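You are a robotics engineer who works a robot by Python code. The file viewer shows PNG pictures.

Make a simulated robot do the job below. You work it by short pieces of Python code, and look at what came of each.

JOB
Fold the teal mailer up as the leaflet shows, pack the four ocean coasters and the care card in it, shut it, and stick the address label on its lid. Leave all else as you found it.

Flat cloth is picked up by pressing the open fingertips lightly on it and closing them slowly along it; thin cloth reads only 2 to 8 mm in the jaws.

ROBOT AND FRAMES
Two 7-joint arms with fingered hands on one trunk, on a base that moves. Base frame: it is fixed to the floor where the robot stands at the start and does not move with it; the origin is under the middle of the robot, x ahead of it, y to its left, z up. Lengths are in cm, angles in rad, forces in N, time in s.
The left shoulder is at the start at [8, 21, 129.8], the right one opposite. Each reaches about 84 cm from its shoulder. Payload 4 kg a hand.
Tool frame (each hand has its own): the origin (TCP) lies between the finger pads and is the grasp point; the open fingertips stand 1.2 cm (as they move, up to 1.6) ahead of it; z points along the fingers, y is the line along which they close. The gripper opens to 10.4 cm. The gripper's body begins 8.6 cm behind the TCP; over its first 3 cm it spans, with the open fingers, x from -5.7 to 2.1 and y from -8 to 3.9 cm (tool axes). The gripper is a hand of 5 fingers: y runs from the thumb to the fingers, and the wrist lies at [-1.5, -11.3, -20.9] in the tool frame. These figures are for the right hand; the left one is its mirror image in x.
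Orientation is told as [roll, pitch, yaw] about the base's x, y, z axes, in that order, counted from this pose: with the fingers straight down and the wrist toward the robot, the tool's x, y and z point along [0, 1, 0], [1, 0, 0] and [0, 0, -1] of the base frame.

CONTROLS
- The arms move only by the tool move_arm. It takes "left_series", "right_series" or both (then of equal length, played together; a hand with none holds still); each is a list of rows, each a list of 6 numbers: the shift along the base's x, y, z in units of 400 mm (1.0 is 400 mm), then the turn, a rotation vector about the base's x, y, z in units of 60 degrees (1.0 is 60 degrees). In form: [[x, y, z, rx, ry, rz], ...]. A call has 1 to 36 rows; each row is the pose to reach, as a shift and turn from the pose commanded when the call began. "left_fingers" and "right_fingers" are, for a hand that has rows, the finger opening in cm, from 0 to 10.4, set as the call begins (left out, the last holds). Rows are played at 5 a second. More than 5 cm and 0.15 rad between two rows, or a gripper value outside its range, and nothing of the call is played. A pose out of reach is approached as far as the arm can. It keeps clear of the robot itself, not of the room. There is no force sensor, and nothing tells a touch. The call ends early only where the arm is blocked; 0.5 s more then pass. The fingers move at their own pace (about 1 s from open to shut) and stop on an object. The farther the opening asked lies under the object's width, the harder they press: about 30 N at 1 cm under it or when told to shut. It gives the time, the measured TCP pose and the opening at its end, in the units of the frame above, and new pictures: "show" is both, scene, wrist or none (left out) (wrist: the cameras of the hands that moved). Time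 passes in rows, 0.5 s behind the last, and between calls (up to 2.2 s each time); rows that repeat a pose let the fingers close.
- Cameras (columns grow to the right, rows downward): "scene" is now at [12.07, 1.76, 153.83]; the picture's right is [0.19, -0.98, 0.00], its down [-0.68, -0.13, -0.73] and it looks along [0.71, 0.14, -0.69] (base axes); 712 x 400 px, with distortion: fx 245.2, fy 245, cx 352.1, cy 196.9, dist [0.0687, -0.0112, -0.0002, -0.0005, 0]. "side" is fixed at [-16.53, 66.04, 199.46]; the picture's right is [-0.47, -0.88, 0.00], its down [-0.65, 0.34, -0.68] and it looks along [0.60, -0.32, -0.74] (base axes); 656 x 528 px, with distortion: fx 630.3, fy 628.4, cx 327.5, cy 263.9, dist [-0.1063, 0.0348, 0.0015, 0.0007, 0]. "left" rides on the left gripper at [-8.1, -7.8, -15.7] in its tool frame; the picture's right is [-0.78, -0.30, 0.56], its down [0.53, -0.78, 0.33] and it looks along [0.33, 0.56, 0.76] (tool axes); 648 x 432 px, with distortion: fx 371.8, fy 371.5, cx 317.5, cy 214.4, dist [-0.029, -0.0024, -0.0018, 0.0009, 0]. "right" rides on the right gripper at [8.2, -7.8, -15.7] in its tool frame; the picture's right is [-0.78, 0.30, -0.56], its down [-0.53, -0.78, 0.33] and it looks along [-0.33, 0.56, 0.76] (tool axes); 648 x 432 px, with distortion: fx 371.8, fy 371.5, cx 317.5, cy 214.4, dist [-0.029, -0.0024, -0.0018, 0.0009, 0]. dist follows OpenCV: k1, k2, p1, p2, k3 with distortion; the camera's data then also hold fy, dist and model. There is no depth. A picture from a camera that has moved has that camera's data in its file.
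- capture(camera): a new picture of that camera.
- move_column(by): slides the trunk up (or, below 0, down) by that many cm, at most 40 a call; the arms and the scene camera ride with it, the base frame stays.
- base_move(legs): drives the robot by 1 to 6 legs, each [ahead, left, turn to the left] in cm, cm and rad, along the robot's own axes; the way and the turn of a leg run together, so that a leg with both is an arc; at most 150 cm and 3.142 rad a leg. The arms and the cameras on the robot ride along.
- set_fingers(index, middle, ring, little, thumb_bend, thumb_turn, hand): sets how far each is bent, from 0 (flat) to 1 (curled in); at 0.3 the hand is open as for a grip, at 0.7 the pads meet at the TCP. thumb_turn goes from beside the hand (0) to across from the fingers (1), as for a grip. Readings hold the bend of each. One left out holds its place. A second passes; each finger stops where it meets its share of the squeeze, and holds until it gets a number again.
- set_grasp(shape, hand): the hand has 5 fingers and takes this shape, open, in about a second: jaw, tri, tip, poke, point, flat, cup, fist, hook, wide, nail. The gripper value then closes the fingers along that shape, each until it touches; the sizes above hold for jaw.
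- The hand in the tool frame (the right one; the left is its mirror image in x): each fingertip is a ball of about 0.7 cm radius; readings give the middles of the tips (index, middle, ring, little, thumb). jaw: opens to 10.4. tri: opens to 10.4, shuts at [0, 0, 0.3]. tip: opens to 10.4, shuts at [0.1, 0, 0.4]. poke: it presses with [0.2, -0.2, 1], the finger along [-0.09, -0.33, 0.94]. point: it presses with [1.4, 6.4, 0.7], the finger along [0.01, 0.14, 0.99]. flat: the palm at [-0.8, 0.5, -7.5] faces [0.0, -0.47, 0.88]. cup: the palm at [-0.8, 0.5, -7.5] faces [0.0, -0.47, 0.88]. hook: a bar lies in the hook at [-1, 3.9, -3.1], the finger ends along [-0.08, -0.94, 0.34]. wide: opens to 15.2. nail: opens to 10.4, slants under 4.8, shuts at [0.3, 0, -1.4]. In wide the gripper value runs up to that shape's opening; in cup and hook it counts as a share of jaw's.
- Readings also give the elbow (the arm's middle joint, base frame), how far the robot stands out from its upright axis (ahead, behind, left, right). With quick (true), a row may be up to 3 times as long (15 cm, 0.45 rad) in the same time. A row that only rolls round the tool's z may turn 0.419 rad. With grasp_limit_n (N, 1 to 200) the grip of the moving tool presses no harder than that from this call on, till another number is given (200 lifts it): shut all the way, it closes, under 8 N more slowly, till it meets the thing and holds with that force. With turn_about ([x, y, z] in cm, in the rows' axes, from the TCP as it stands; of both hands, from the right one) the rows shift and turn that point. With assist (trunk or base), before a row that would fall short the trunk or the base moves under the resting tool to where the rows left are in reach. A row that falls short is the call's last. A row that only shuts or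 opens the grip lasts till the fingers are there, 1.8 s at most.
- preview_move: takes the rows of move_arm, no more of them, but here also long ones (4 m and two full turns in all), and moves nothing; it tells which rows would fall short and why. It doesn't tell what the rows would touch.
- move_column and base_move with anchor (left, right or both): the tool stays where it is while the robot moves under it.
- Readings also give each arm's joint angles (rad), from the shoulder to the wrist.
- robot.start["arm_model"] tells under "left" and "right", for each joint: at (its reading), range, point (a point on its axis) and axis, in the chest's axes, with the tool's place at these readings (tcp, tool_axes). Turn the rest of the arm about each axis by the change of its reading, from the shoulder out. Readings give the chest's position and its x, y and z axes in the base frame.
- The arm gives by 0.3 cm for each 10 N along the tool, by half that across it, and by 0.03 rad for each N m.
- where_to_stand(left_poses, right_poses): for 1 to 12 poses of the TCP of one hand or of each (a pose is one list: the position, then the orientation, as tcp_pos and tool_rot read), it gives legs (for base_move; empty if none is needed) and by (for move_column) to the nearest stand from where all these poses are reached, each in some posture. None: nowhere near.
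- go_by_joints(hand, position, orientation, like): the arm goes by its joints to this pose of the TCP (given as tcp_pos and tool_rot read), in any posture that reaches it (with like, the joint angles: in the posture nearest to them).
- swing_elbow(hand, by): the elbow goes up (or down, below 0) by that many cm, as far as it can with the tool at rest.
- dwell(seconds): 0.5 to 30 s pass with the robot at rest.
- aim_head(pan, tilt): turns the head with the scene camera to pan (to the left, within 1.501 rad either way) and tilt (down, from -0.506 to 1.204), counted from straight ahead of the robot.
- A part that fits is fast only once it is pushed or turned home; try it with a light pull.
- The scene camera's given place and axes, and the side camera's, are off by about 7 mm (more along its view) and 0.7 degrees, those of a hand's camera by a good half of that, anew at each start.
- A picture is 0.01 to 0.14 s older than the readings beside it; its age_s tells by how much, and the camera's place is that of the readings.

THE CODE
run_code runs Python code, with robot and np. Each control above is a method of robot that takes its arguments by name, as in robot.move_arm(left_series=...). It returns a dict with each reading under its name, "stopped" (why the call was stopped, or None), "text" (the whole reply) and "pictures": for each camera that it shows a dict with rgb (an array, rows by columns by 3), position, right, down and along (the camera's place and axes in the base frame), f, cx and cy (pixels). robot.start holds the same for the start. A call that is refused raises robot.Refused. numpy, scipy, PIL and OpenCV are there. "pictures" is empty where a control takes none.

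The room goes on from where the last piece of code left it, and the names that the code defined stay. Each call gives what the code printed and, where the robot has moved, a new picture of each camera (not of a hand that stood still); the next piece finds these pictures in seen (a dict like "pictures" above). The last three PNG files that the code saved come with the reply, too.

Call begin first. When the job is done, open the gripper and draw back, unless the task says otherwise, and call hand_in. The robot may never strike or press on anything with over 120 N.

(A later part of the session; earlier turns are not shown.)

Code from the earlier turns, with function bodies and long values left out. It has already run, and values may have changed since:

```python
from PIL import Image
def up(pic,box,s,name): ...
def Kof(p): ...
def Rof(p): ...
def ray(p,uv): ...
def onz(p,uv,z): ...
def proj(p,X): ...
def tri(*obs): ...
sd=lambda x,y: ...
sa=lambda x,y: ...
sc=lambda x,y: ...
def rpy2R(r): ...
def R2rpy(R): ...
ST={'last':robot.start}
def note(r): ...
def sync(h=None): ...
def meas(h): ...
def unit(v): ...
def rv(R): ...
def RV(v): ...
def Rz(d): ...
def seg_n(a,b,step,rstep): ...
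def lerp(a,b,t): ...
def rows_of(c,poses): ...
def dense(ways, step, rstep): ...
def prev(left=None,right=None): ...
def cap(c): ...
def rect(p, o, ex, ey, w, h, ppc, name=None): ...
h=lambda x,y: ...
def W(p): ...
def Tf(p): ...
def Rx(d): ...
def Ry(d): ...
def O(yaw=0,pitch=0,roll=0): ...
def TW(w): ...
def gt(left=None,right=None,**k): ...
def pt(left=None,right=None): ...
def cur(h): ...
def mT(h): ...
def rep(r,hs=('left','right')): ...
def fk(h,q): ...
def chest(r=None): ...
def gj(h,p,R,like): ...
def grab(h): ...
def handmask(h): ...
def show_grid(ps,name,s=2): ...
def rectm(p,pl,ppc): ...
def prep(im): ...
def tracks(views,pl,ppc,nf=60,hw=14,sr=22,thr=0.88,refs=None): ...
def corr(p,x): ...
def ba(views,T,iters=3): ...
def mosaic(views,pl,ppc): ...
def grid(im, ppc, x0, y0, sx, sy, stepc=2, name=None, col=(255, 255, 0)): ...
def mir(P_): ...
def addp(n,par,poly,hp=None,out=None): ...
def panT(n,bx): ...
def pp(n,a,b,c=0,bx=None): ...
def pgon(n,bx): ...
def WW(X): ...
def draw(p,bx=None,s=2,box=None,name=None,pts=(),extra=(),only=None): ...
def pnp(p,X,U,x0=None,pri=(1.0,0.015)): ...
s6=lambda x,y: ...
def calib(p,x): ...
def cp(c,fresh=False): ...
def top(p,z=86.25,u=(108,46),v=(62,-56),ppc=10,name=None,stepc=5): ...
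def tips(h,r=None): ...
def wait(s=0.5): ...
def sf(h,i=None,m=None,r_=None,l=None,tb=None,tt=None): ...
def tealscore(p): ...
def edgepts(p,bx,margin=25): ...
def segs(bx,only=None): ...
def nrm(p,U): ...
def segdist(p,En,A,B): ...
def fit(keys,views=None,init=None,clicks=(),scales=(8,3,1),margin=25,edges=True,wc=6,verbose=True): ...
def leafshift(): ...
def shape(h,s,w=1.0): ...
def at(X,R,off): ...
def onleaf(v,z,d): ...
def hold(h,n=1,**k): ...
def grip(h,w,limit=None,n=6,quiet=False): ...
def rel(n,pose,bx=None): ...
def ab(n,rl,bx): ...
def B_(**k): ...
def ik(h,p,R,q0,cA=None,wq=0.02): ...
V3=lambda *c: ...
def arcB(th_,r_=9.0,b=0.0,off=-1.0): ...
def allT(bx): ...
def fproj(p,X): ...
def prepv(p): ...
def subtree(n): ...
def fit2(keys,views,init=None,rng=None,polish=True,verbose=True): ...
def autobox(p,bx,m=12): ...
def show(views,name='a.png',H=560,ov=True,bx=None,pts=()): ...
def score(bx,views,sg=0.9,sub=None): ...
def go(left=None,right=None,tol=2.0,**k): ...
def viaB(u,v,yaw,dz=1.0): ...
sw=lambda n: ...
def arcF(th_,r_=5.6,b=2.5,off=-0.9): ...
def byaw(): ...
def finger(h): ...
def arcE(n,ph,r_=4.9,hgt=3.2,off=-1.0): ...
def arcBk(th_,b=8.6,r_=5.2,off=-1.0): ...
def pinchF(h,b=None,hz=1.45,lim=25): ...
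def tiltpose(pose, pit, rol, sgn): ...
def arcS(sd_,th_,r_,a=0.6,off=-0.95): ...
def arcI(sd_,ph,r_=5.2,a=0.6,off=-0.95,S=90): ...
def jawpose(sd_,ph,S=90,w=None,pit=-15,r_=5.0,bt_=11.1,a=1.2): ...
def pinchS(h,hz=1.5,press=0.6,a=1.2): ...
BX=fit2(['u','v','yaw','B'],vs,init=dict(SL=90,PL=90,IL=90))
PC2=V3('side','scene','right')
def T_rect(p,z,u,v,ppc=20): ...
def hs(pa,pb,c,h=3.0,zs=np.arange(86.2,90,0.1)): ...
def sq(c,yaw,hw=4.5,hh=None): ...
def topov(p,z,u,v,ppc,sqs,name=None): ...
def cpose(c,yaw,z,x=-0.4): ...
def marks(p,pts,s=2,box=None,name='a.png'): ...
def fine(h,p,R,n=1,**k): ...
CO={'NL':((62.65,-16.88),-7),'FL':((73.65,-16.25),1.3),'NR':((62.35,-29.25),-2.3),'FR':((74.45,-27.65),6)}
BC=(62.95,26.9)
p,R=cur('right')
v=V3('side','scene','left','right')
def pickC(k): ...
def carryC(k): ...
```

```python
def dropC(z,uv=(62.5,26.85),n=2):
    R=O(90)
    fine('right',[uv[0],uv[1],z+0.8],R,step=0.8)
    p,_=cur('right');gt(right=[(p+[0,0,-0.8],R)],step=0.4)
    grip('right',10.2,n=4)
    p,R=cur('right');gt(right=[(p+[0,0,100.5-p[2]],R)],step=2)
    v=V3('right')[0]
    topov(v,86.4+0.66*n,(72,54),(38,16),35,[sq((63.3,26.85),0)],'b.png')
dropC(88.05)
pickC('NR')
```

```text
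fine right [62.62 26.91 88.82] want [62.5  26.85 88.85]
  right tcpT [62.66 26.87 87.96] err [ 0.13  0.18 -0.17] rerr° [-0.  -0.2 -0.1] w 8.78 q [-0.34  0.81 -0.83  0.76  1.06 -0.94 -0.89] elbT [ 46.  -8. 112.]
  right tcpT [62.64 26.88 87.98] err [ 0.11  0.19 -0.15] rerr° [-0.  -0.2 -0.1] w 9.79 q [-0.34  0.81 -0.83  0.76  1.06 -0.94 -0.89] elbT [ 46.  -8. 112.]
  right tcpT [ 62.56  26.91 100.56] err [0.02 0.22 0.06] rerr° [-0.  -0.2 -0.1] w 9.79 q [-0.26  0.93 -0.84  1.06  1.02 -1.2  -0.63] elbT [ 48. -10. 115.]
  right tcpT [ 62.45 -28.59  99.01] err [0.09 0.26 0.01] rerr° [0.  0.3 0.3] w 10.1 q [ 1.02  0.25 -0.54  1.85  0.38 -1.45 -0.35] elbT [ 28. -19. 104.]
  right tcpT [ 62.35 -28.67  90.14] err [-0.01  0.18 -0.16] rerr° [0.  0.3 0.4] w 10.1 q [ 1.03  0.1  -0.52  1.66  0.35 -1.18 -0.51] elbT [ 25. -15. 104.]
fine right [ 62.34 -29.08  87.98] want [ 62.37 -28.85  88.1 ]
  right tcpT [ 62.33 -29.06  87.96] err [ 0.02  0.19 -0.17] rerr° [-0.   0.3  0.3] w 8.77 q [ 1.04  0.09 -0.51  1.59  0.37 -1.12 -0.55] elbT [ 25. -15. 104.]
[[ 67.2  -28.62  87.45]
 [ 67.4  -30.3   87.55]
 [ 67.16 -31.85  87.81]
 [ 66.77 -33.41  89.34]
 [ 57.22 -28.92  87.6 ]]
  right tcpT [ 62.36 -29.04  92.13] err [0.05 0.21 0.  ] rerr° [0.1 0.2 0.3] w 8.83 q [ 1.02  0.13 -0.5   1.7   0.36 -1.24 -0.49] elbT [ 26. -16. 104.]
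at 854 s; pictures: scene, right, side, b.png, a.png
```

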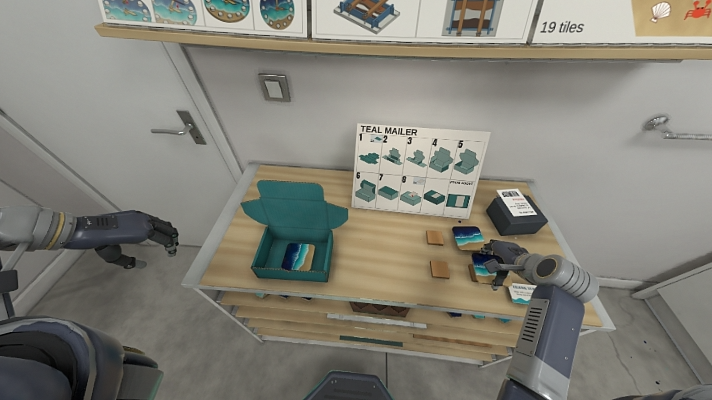

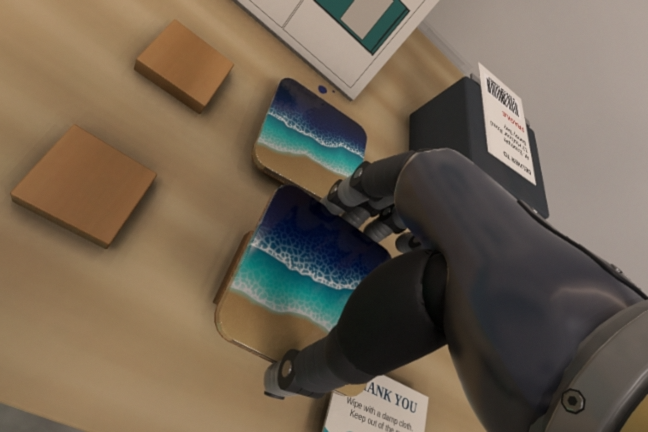

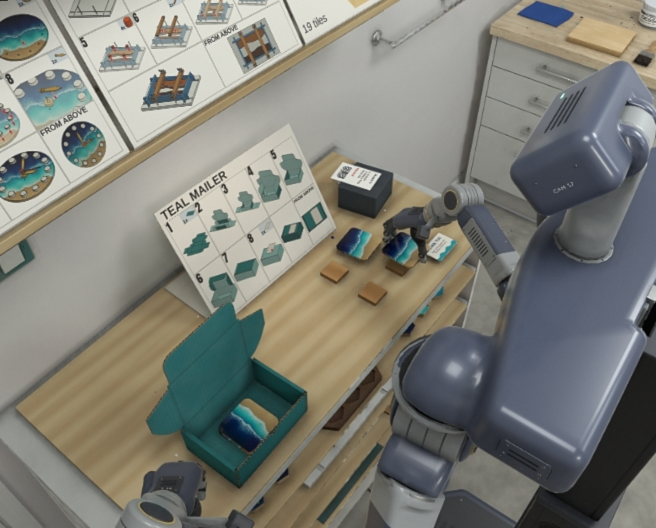

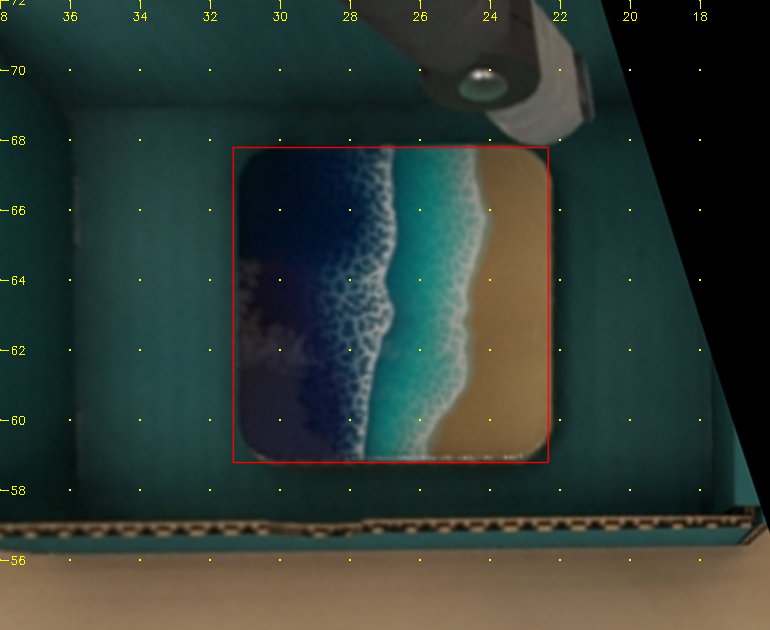

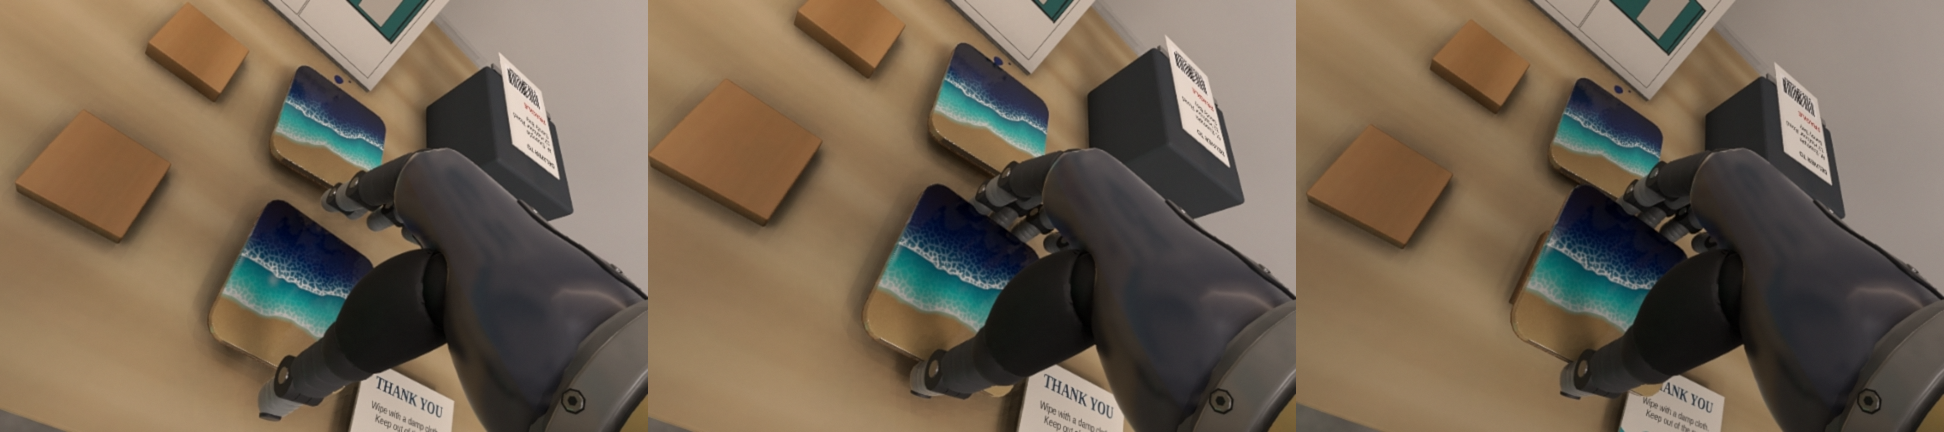

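```python
carryC('NR')
dropC(88.62,(62.55,26.8),3)
pickC('FR')
```

```text
right tcpT [ 62.71  27.02 100.01] err [0.16 0.12 0.01] rerr° [ 0.1 -0.2  0.1] w 8.95 q [-0.27  0.92 -0.83  1.04  1.01 -1.2  -0.65] elbT [ 48. -10. 115.]
fine right [62.51 26.89 92.39] want [62.55 26.9  92.5 ]
fine right [62.66 26.68 89.32] want [62.55 26.8  89.42]
  right tcpT [62.47 26.64 88.65] err [0.02 0.09 0.  ] rerr° [ 0.1 -0.1  0.1] w 8.95 q [-0.33  0.81 -0.84  0.79  1.06 -0.95 -0.87] elbT [ 46.  -9. 112.]
  right tcpT [62.48 26.61 88.62] err [ 0.03  0.07 -0.03] rerr° [-0.1 -0.2  0.1] w 9.69 q [-0.33  0.81 -0.84  0.79  1.06 -0.95 -0.87] elbT [ 46.  -9. 112.]
  right tcpT [ 62.57  26.64 100.46] err [ 0.12  0.09 -0.04] rerr° [-0.1 -0.2  0.1] w 9.69 q [-0.25  0.92 -0.85  1.07  1.02 -1.21 -0.64] elbT [ 48. -10. 115.]
  right tcpT [ 74.54 -26.87  98.97] err [ 0.14  0.38 -0.03] rerr° [ 0.1 -0.   0.2] w 9.65 q [ 0.78  0.6  -0.58  1.41  0.51 -1.29 -0.27] elbT [ 36. -26. 108.]
  right tcpT [ 74.49 -27.26  90.18] err [ 0.08 -0.   -0.12] rerr° [ 0.  -0.1  0.2] w 9.65 q [ 0.77  0.51 -0.58  1.22  0.5  -1.04 -0.38] elbT [ 34. -24. 107.]
fine right [ 74.48 -27.12  88.12] want [ 74.41 -27.25  88.1 ]
  right tcpT [ 74.49 -27.11  88.1 ] err [ 0.22  0.12 -0.09] rerr° [ 0.1 -0.   0.2] w 8.56 q [ 0.76  0.49 -0.58  1.17  0.5  -0.98 -0.41] elbT [ 34. -24. 107.]
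[[ 79.42 -25.95  87.7 ]
 [ 79.67 -27.74  87.72]
 [ 79.86 -29.23  88.15]
 [ 79.49 -30.84  89.46]
 [ 69.71 -27.66  87.8 ]]
  right tcpT [ 74.46 -27.27  91.93] err [ 0.18 -0.05 -0.26] rerr° [ 0.1 -0.   0.2] w 8.56 q [ 0.79  0.52 -0.6   1.28  0.5  -1.1  -0.35] elbT [ 34. -24. 107.]
at 881 s; pictures: scene, right, side, b.png, a.png
```

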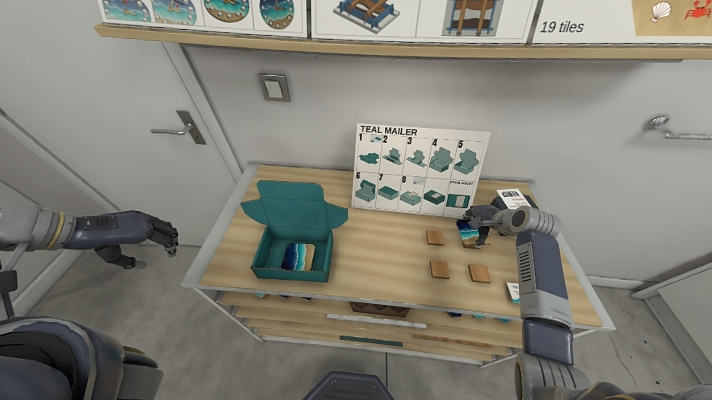

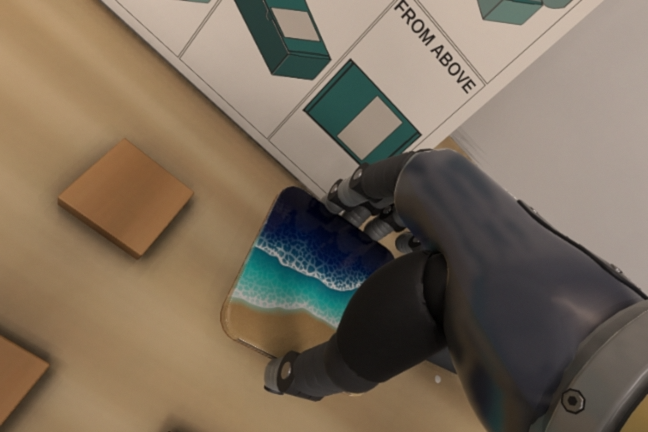

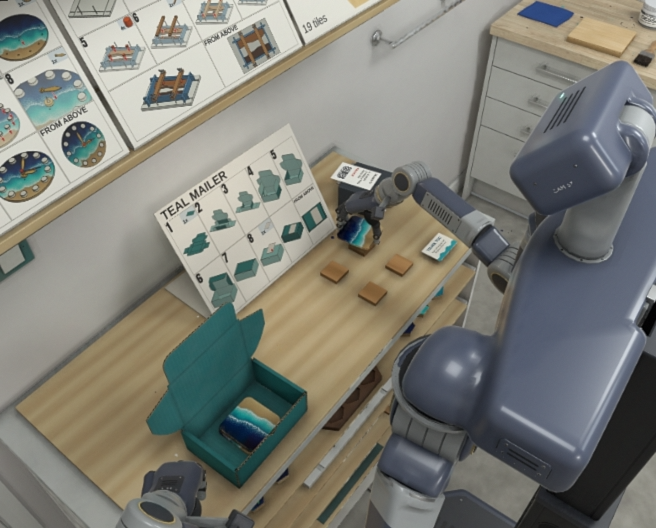

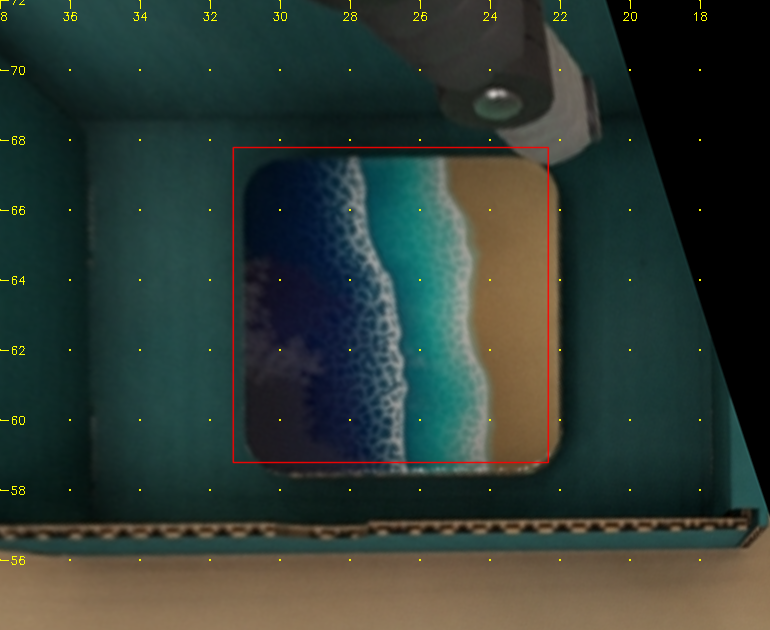

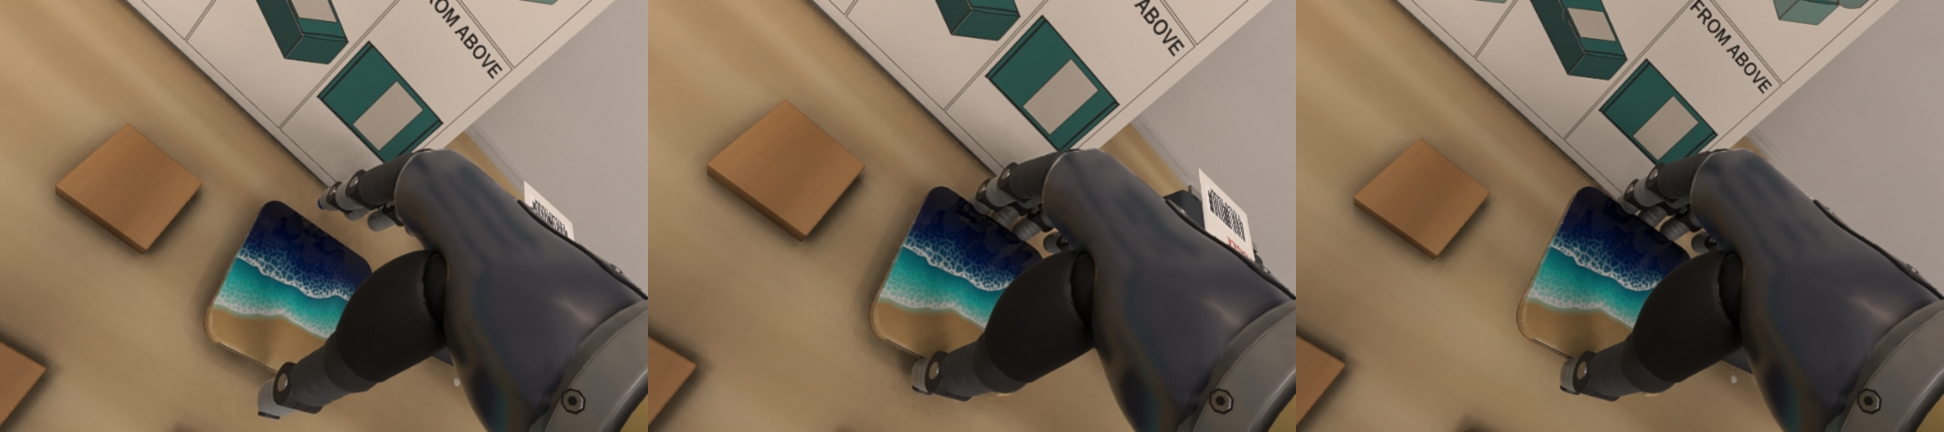

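```python
carryC('FR')
dropC(89.38,(62.4,26.75),4)
gt(right=[cpose((61,5),70,101),cpose((60,-20),20,101),cpose((57,-44),0,98)],step=3.5)
PD1=V3('right')[0]
gt(right=[((52,-46,93),O(25,-40))],step=3)
PD2=V3('right')[0]
Image.fromarray(np.hstack([PD1['rgb'],PD2['rgb']])).save('a.png')
print(hs(PD1,PD2,(58,-39),2.0,np.arange(87,88.4,0.05)),hs(PD1,PC2[2],(58,-38.5),2.0,np.arange(87,88.4,0.05)))
```

```text
right tcpT [62.6  27.2  99.98] err [ 0.05  0.3  -0.02] rerr° [0.1 0.1 0.2] w 8.77 q [-0.26  0.93 -0.85  1.04  1.03 -1.19 -0.64] elbT [ 48.  -9. 115.]
fine right [62.38 26.91 92.56] want [62.55 26.9  92.5 ]
fine right [62.55 26.68 90.14] want [62.4  26.75 90.18]
  right tcpT [62.4  26.57 89.38] err [ 0.01 -0.   -0.16] rerr° [-0.1 -0.2  0.1] w 8.77 q [-0.32  0.81 -0.83  0.82  1.04 -0.98 -0.85] elbT [ 46.  -9. 112.]
  right tcpT [62.4  26.56 89.42] err [ 0.02 -0.   -0.12] rerr° [-0.1 -0.2  0.1] w 10.22 q [-0.32  0.81 -0.83  0.82  1.04 -0.98 -0.85] elbT [ 46.  -9. 112.]
  right tcpT [ 62.49  26.65 100.4 ] err [ 0.11  0.09 -0.1 ] rerr° [ 0.  -0.2  0.1] w 10.22 q [-0.25  0.92 -0.84  1.07  1.01 -1.21 -0.63] elbT [ 48. -10. 115.]
  right tcpT [ 56.98 -43.52  97.85] err [-0.02  0.08 -0.15] rerr° [-0.5  0.1  0.2] w 10.22 q [ 1.27  0.42 -0.36  1.57  0.64 -1.51 -0.8 ] elbT [ 28. -24. 106.]
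  right tcpT [ 52.19 -45.93  92.91] err [ 0.19  0.07 -0.09] rerr° [-0.1 -0.   0. ] w 10.22 q [ 1.49  0.54 -0.19  0.79  1.4  -1.73 -1.87] elbT [ 26. -28. 107.]
(np.float64(87.75), np.float64(0.65)) (np.float64(87.3), np.float64(0.833))
at 903 s; pictures: scene, right, side, b.png, a.png
```

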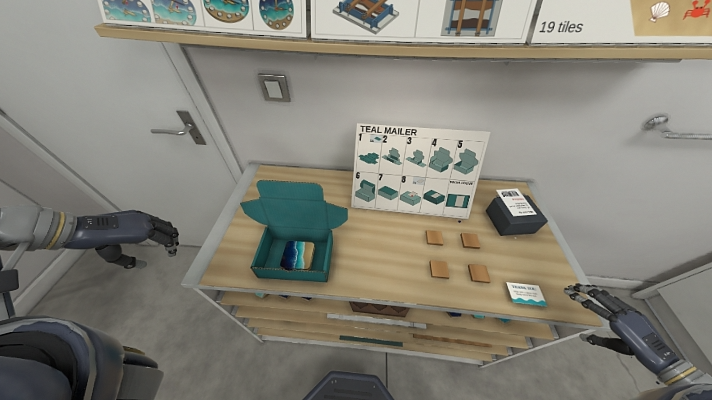

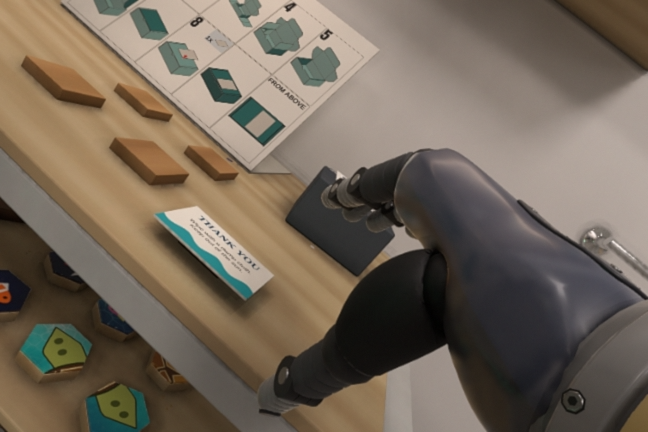

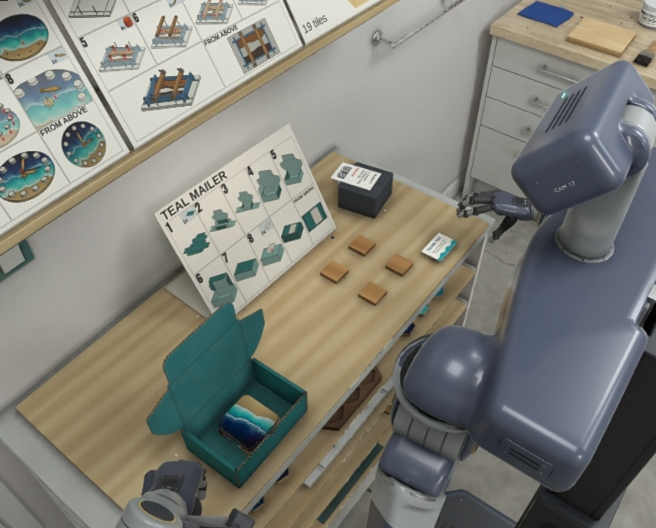

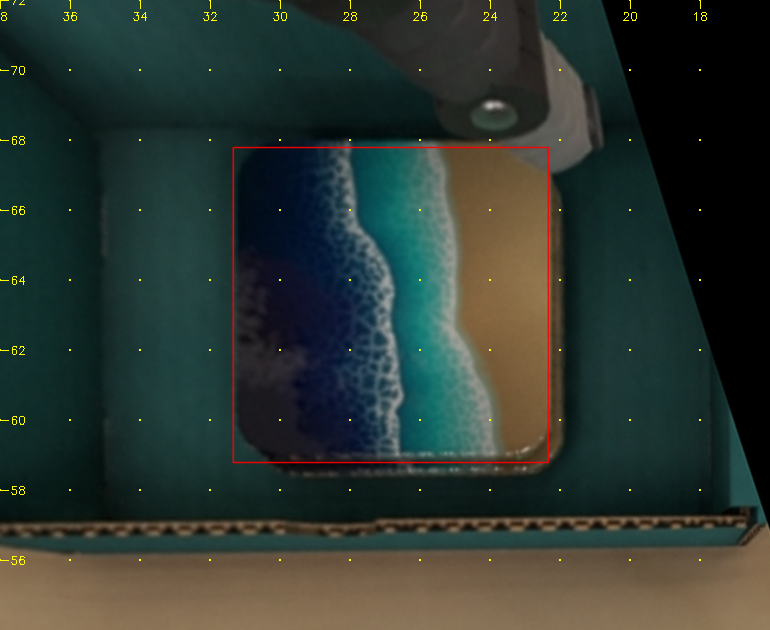

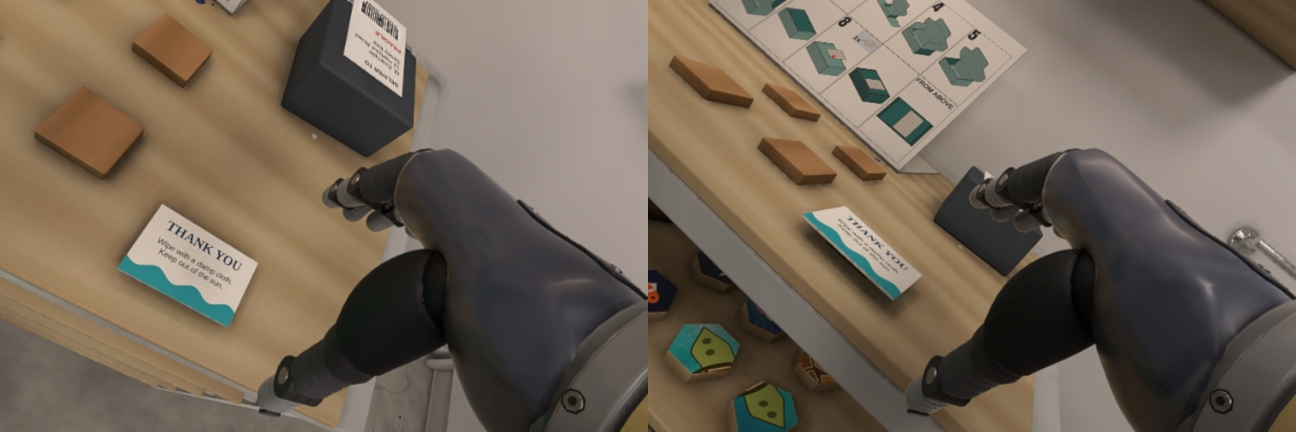

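```python
up(PD1,(100,190,280,340),6,'a.png');up(PD2,(140,190,290,320),7,'b.png')
```

```text
at 903 s; pictures: a.png, b.png
```

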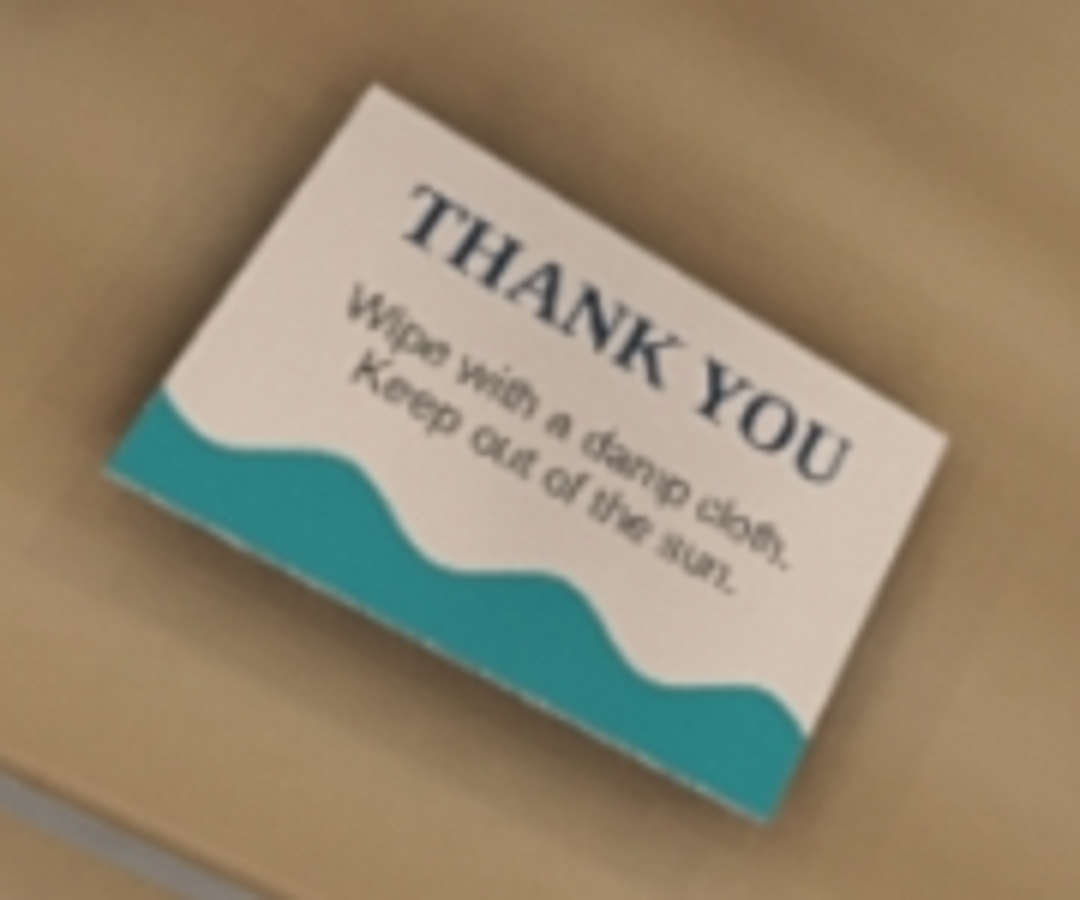

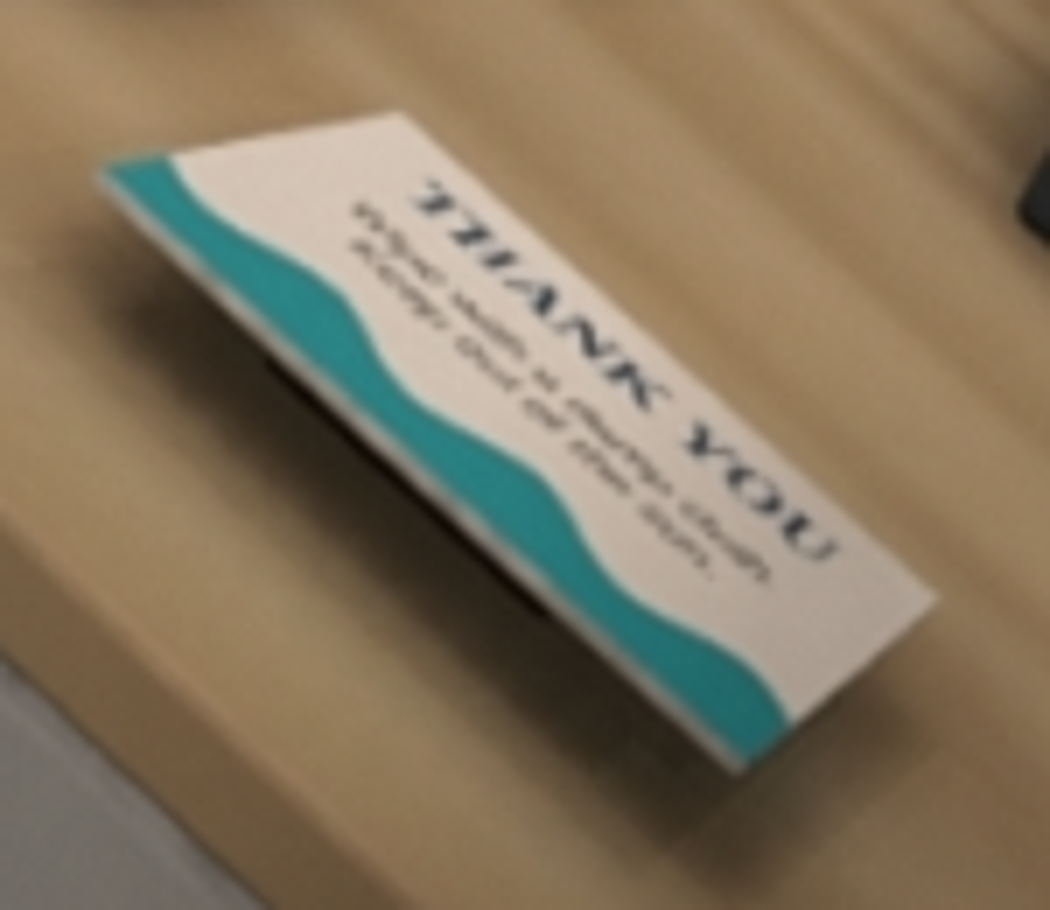

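```python
A=[(375,82),(950,437),(768,825),(102,468)];Bq=[(400,111),(938,597),(742,765),(102,167)]
cs=[]
for a,b in zip(A,Bq):
    ua=(100+a[0]/6-.5,190+a[1]/6-.5);ub=(140+b[0]/7-.5,190+b[1]/7-.5)
    X,e=tri((PD1,ua),(PD2,ub));print(Tf(X).round(2),e,Tf(onz(PD1,ua,87.55)).round(2));cs.append(Tf(onz(PD1,ua,87.55)))
cs=np.array(cs);print(cs.mean(0),np.linalg.norm(cs-np.roll(cs,1,0),axis=1))
d=cs[0]-cs[1]+cs[3]-cs[2];print(np.degrees(np.arctan2(-d[0],d[1])))
```

```text
[ 60.68 -35.14  87.7 ] [0.05, 0.05] [ 60.72 -35.09  87.55]
[ 60.57 -43.57  87.71] [0.03, 0.03] [ 60.63 -43.59  87.55]
[ 55.08 -43.54  87.68] [0.04, 0.04] [ 55.1  -43.54  87.55]
[ 55.22 -35.1   87.71] [0.09, 0.09] [ 55.21 -35.03  87.55]
[ 57.92 -39.31  87.55] [5.51 8.5  5.54 8.51]
-0.698571690283068
at 903 s; pictures: none, as the robot has not moved
```

```python
CD=(57.9,-39.3)
gt(right=[((54,-43,98),O(10,-15)),cpose(CD,-0.7,95)],step=3,rf=7.2)
gt(right=[cpose(CD,-0.7,90)],step=1.5)
print(ST['last']['right_fingertips'])
p,R=cpose(CD,-0.7,88.0);fine('right',p,R,step=0.7)
print(tips('right'))
v0=V3('right')[0]
grip('right',3.5,limit=6,n=10);print(tips('right'))
v1=V3('right')[0]
p,R=cur('right');gt(right=[(p+[0,0,2.5],R)],step=0.6)
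v2=V3('right')[0]
Image.fromarray(np.hstack([v0['rgb'],v1['rgb'],v2['rgb']])).save('a.png')
```

```text
right tcpT [ 58.06 -38.73  94.89] err [ 0.16  0.17 -0.11] rerr° [-0.1  0.3 -0. ] w 7.59 q [ 1.23  0.28 -0.42  1.64  0.56 -1.42 -0.74] elbT [ 27. -21. 104.]
  right tcpT [ 58.   -38.83  89.9 ] err [ 0.1   0.07 -0.1 ] rerr° [-0.1  0.3 -0. ] w 7.59 q [ 1.23  0.22 -0.41  1.52  0.56 -1.28 -0.84] elbT [ 26. -19. 104.]
[[0.5, 4.3, 0.36], [-1.1, 4.33, 0.33], [-2.74, 4.4, 0.02], [-4.28, 4.54, -1.26], [-0.03, -4.43, 0.39]]
fine right [ 57.87 -38.92  88.02] want [ 57.9 -38.9  88. ]
[[ 62.18 -38.47  87.64]
 [ 62.19 -40.07  87.67]
 [ 62.24 -41.71  87.98]
 [ 62.36 -43.25  89.27]
 [ 53.44 -38.89  87.65]]
  right tcpT [ 57.88 -38.91  88.06] err [0.1  0.18 0.01] rerr° [-0.1  0.3 -0. ] w 4.76 q [ 1.23  0.21 -0.4   1.47  0.56 -1.23 -0.88] elbT [ 26. -18. 104.]
[[ 60.9  -38.34  87.69]
 [ 60.76 -40.07  87.63]
 [ 60.44 -41.69  88.05]
 [ 60.37 -43.09  89.26]
 [ 54.24 -38.88  87.76]]
  right tcpT [ 57.84 -38.83  90.57] err [0.06 0.25 0.02] rerr° [-0.1  0.2 -0. ] w 3.62 q [ 1.23  0.23 -0.4   1.54  0.56 -1.3  -0.84] elbT [ 26. -19. 104.]
at 912 s; pictures: scene, right, side, a.png
```

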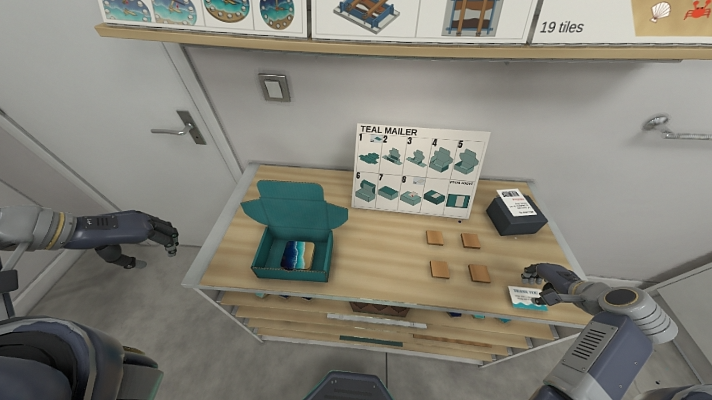

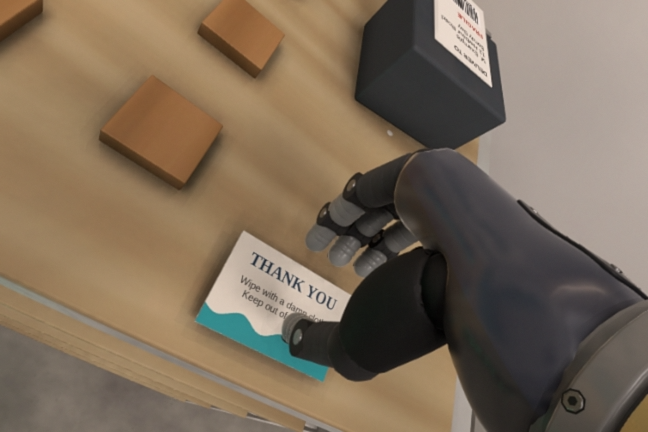

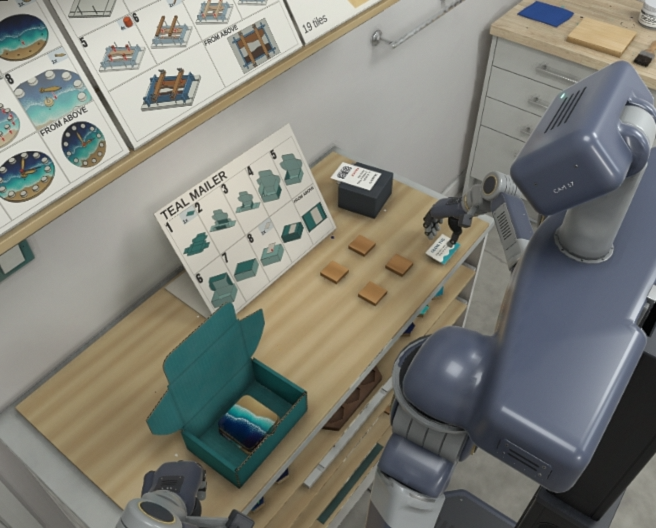

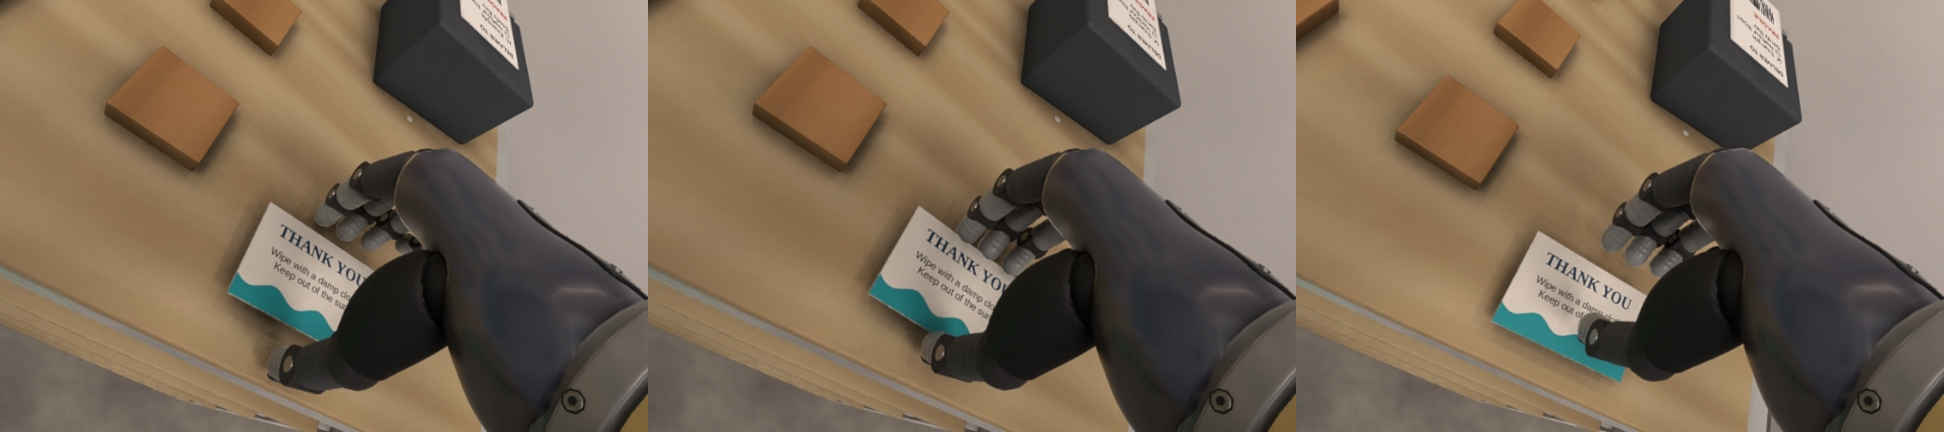

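```python
gt(right=[cpose((56,-44),0,97)],step=2,rf=7.2)
PD1=V3('right')[0]
gt(right=[((51,-46,93),O(25,-40))],step=3)
PD2=V3('right')[0]
up(PD1,(90,190,290,360),5,'a.png');up(PD2,(130,180,300,330),6,'b.png')
```

```text
right tcpT [ 56.04 -43.45  96.87] err [ 0.04  0.15 -0.13] rerr° [-0.2  0.1 -0.2] w 7.22 q [ 1.32  0.4  -0.4   1.57  0.65 -1.5  -0.82] elbT [ 27. -24. 105.]
  right tcpT [ 51.18 -46.05  92.87] err [ 0.18 -0.05 -0.13] rerr° [-0.2 -0.1  0. ] w 7.22 q [ 1.51  0.54 -0.17  0.8   1.38 -1.75 -1.87] elbT [ 26. -28. 107.]
at 916 s; pictures: scene, right, side, a.png, b.png
```

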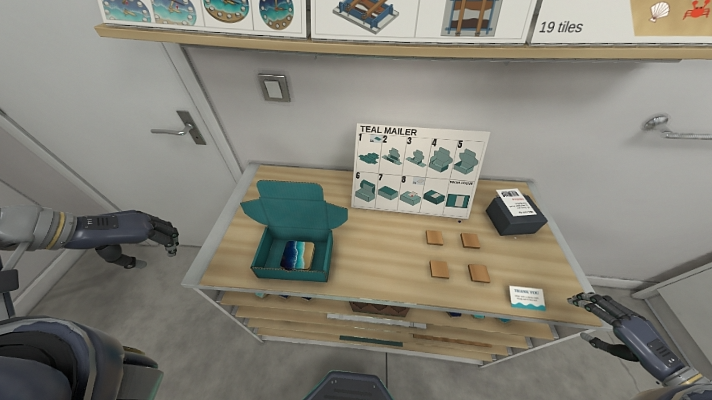

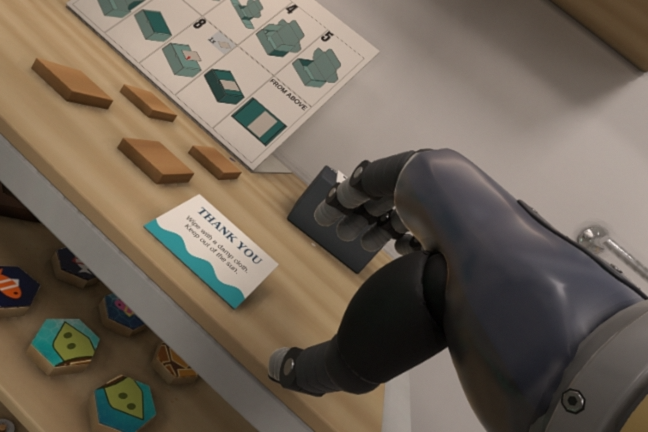

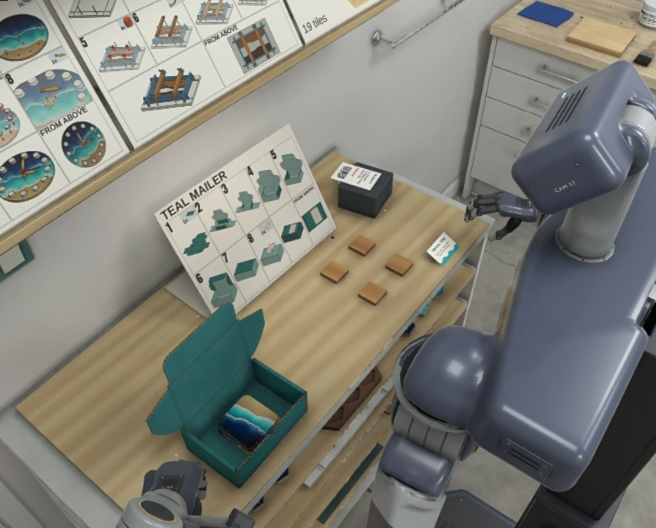

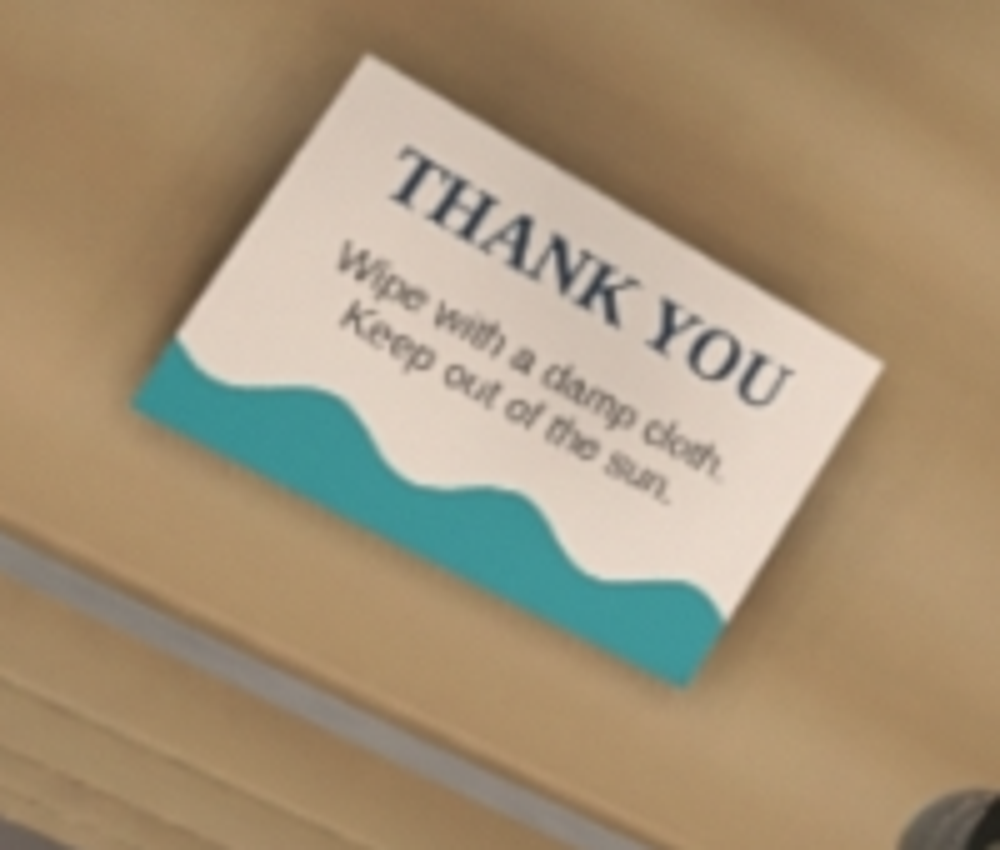

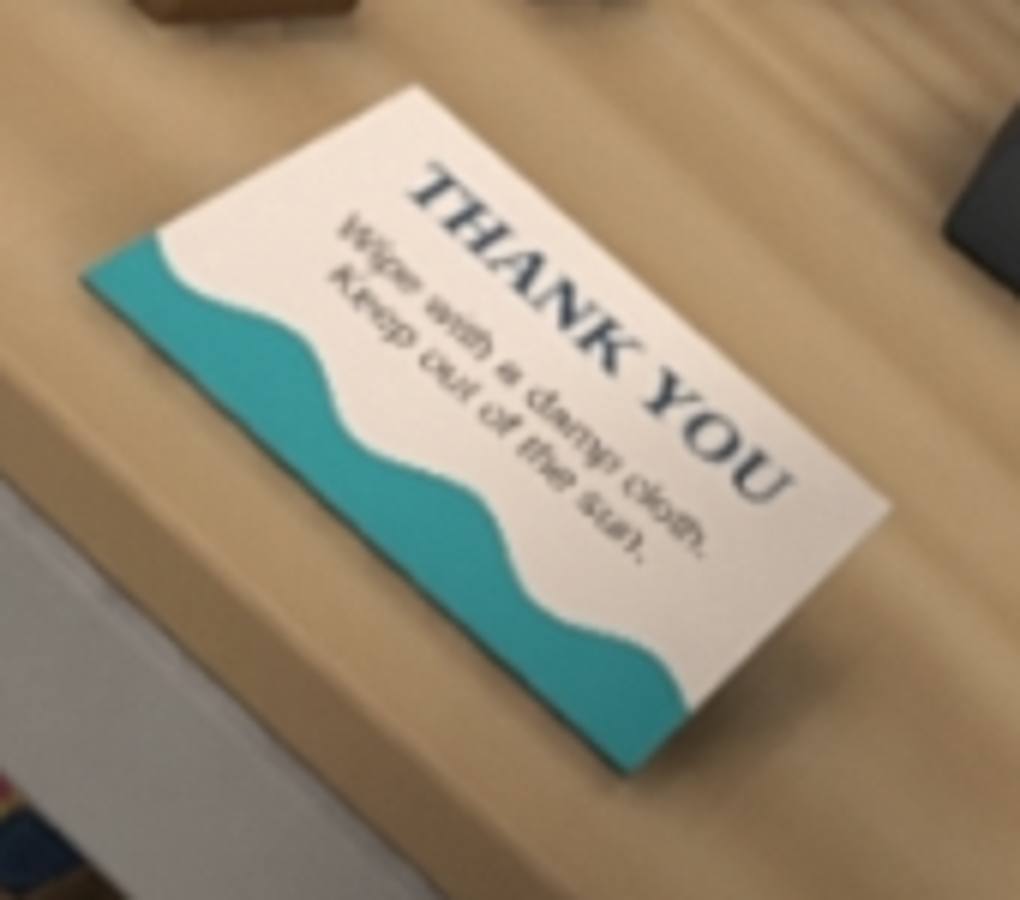

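```python
A=[(366,52),(886,364),(688,690),(130,404)];Bq=[(416,83),(893,508),(630,770),(82,272)]
cs=[]
for a,b in zip(A,Bq):
    ua=(90+a[0]/5-.5,190+a[1]/5-.5);ub=(130+b[0]/6-.5,180+b[1]/6-.5)
    X,e=tri((PD1,ua),(PD2,ub));print(Tf(X).round(2),e);cs.append(Tf(X))
cs=np.array(cs);print(cs.mean(0),np.linalg.norm(cs-np.roll(cs,1,0),axis=1))
d=cs[0]-cs[3]+cs[1]-cs[2];print(np.degrees(np.arctan2(d[2],np.hypot(d[0],d[1]))),np.degrees(np.arctan2(d[1],d[0])))
```

```text
[ 59.35 -34.94  88.77] [0.07, 0.07]
[ 59.3  -43.44  88.81] [0.02, 0.02]
[ 54.32 -43.44  86.58] [0.03, 0.03]
[ 54.4  -34.98  86.46] [0.07, 0.07]
[ 56.84 -39.2   87.65] [5.46 8.5  5.46 8.46]
24.571260908059692 0.1618141689553929
at 916 s; pictures: none, as the robot has not moved
```

```python
gt(right=[((54,-43,99),O(30,-15))],step=3)
print(shape('right','tri'))
grip('right',8.4,limit=200,quiet=True);print(ST['last']['right_fingertips'],ST['last']['right_gripper_width'])
grip('right',10.2,quiet=True);print(ST['last']['right_fingertips'],ST['last']['right_gripper_width'])
Rc=Ry(-24.6)@O(90);print(Rc)
nrm=-Rc[:,2];sl=-Rc[:,0]
Cc=np.array([56.87,-39.2,87.4])
Pc=Cc+0.5*sl+0.2*nrm
pt(right=[((55,-41,99),Ry(-20)@O(60)),(Pc+8*nrm,Rc),(Pc,Rc)])
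```

```text
right tcpT [ 54.17 -42.8   99.08] err [0.17 0.2  0.08] rerr° [-0.3  0.1 -0.1] w 7.22 q [ 1.43  0.52 -0.36  1.34  1.11 -1.75 -1.39] elbT [ 27. -27. 107.]
[[ 0.94  5.83  0.29]
 [-0.75  5.74  0.37]
 [-2.55 -0.72 -5.49]
 [-3.69 -0.82 -6.28]
 [ 0.01 -5.9   0.17]]
[[0.84, 4.89, 0.33], [-0.91, 4.95, 0.4], [-2.37, -0.75, -5.56], [-3.71, -0.83, -6.27], [-0.02, -5.04, 0.3]] 8.18
[[0.85, 5.59, 0.4], [-0.81, 5.81, 0.44], [-2.37, -0.75, -5.56], [-3.71, -0.83, -6.27], [0.0, -5.93, 0.32]] 9.74
[[-0.91  0.    0.42]
 [ 0.    1.    0.  ]
 [-0.42  0.   -0.91]]
every row is in reach
right fingertips at the last pose, as now bent (base frame): [[65.5, -5.8, 87.0], [66.9, -4.9, 87.7], [68.7, -11.2, 93.7], [69.6, -10.9, 94.9], [71.2, -15.8, 87.6]]
at 928 s; pictures: scene, right, side
```

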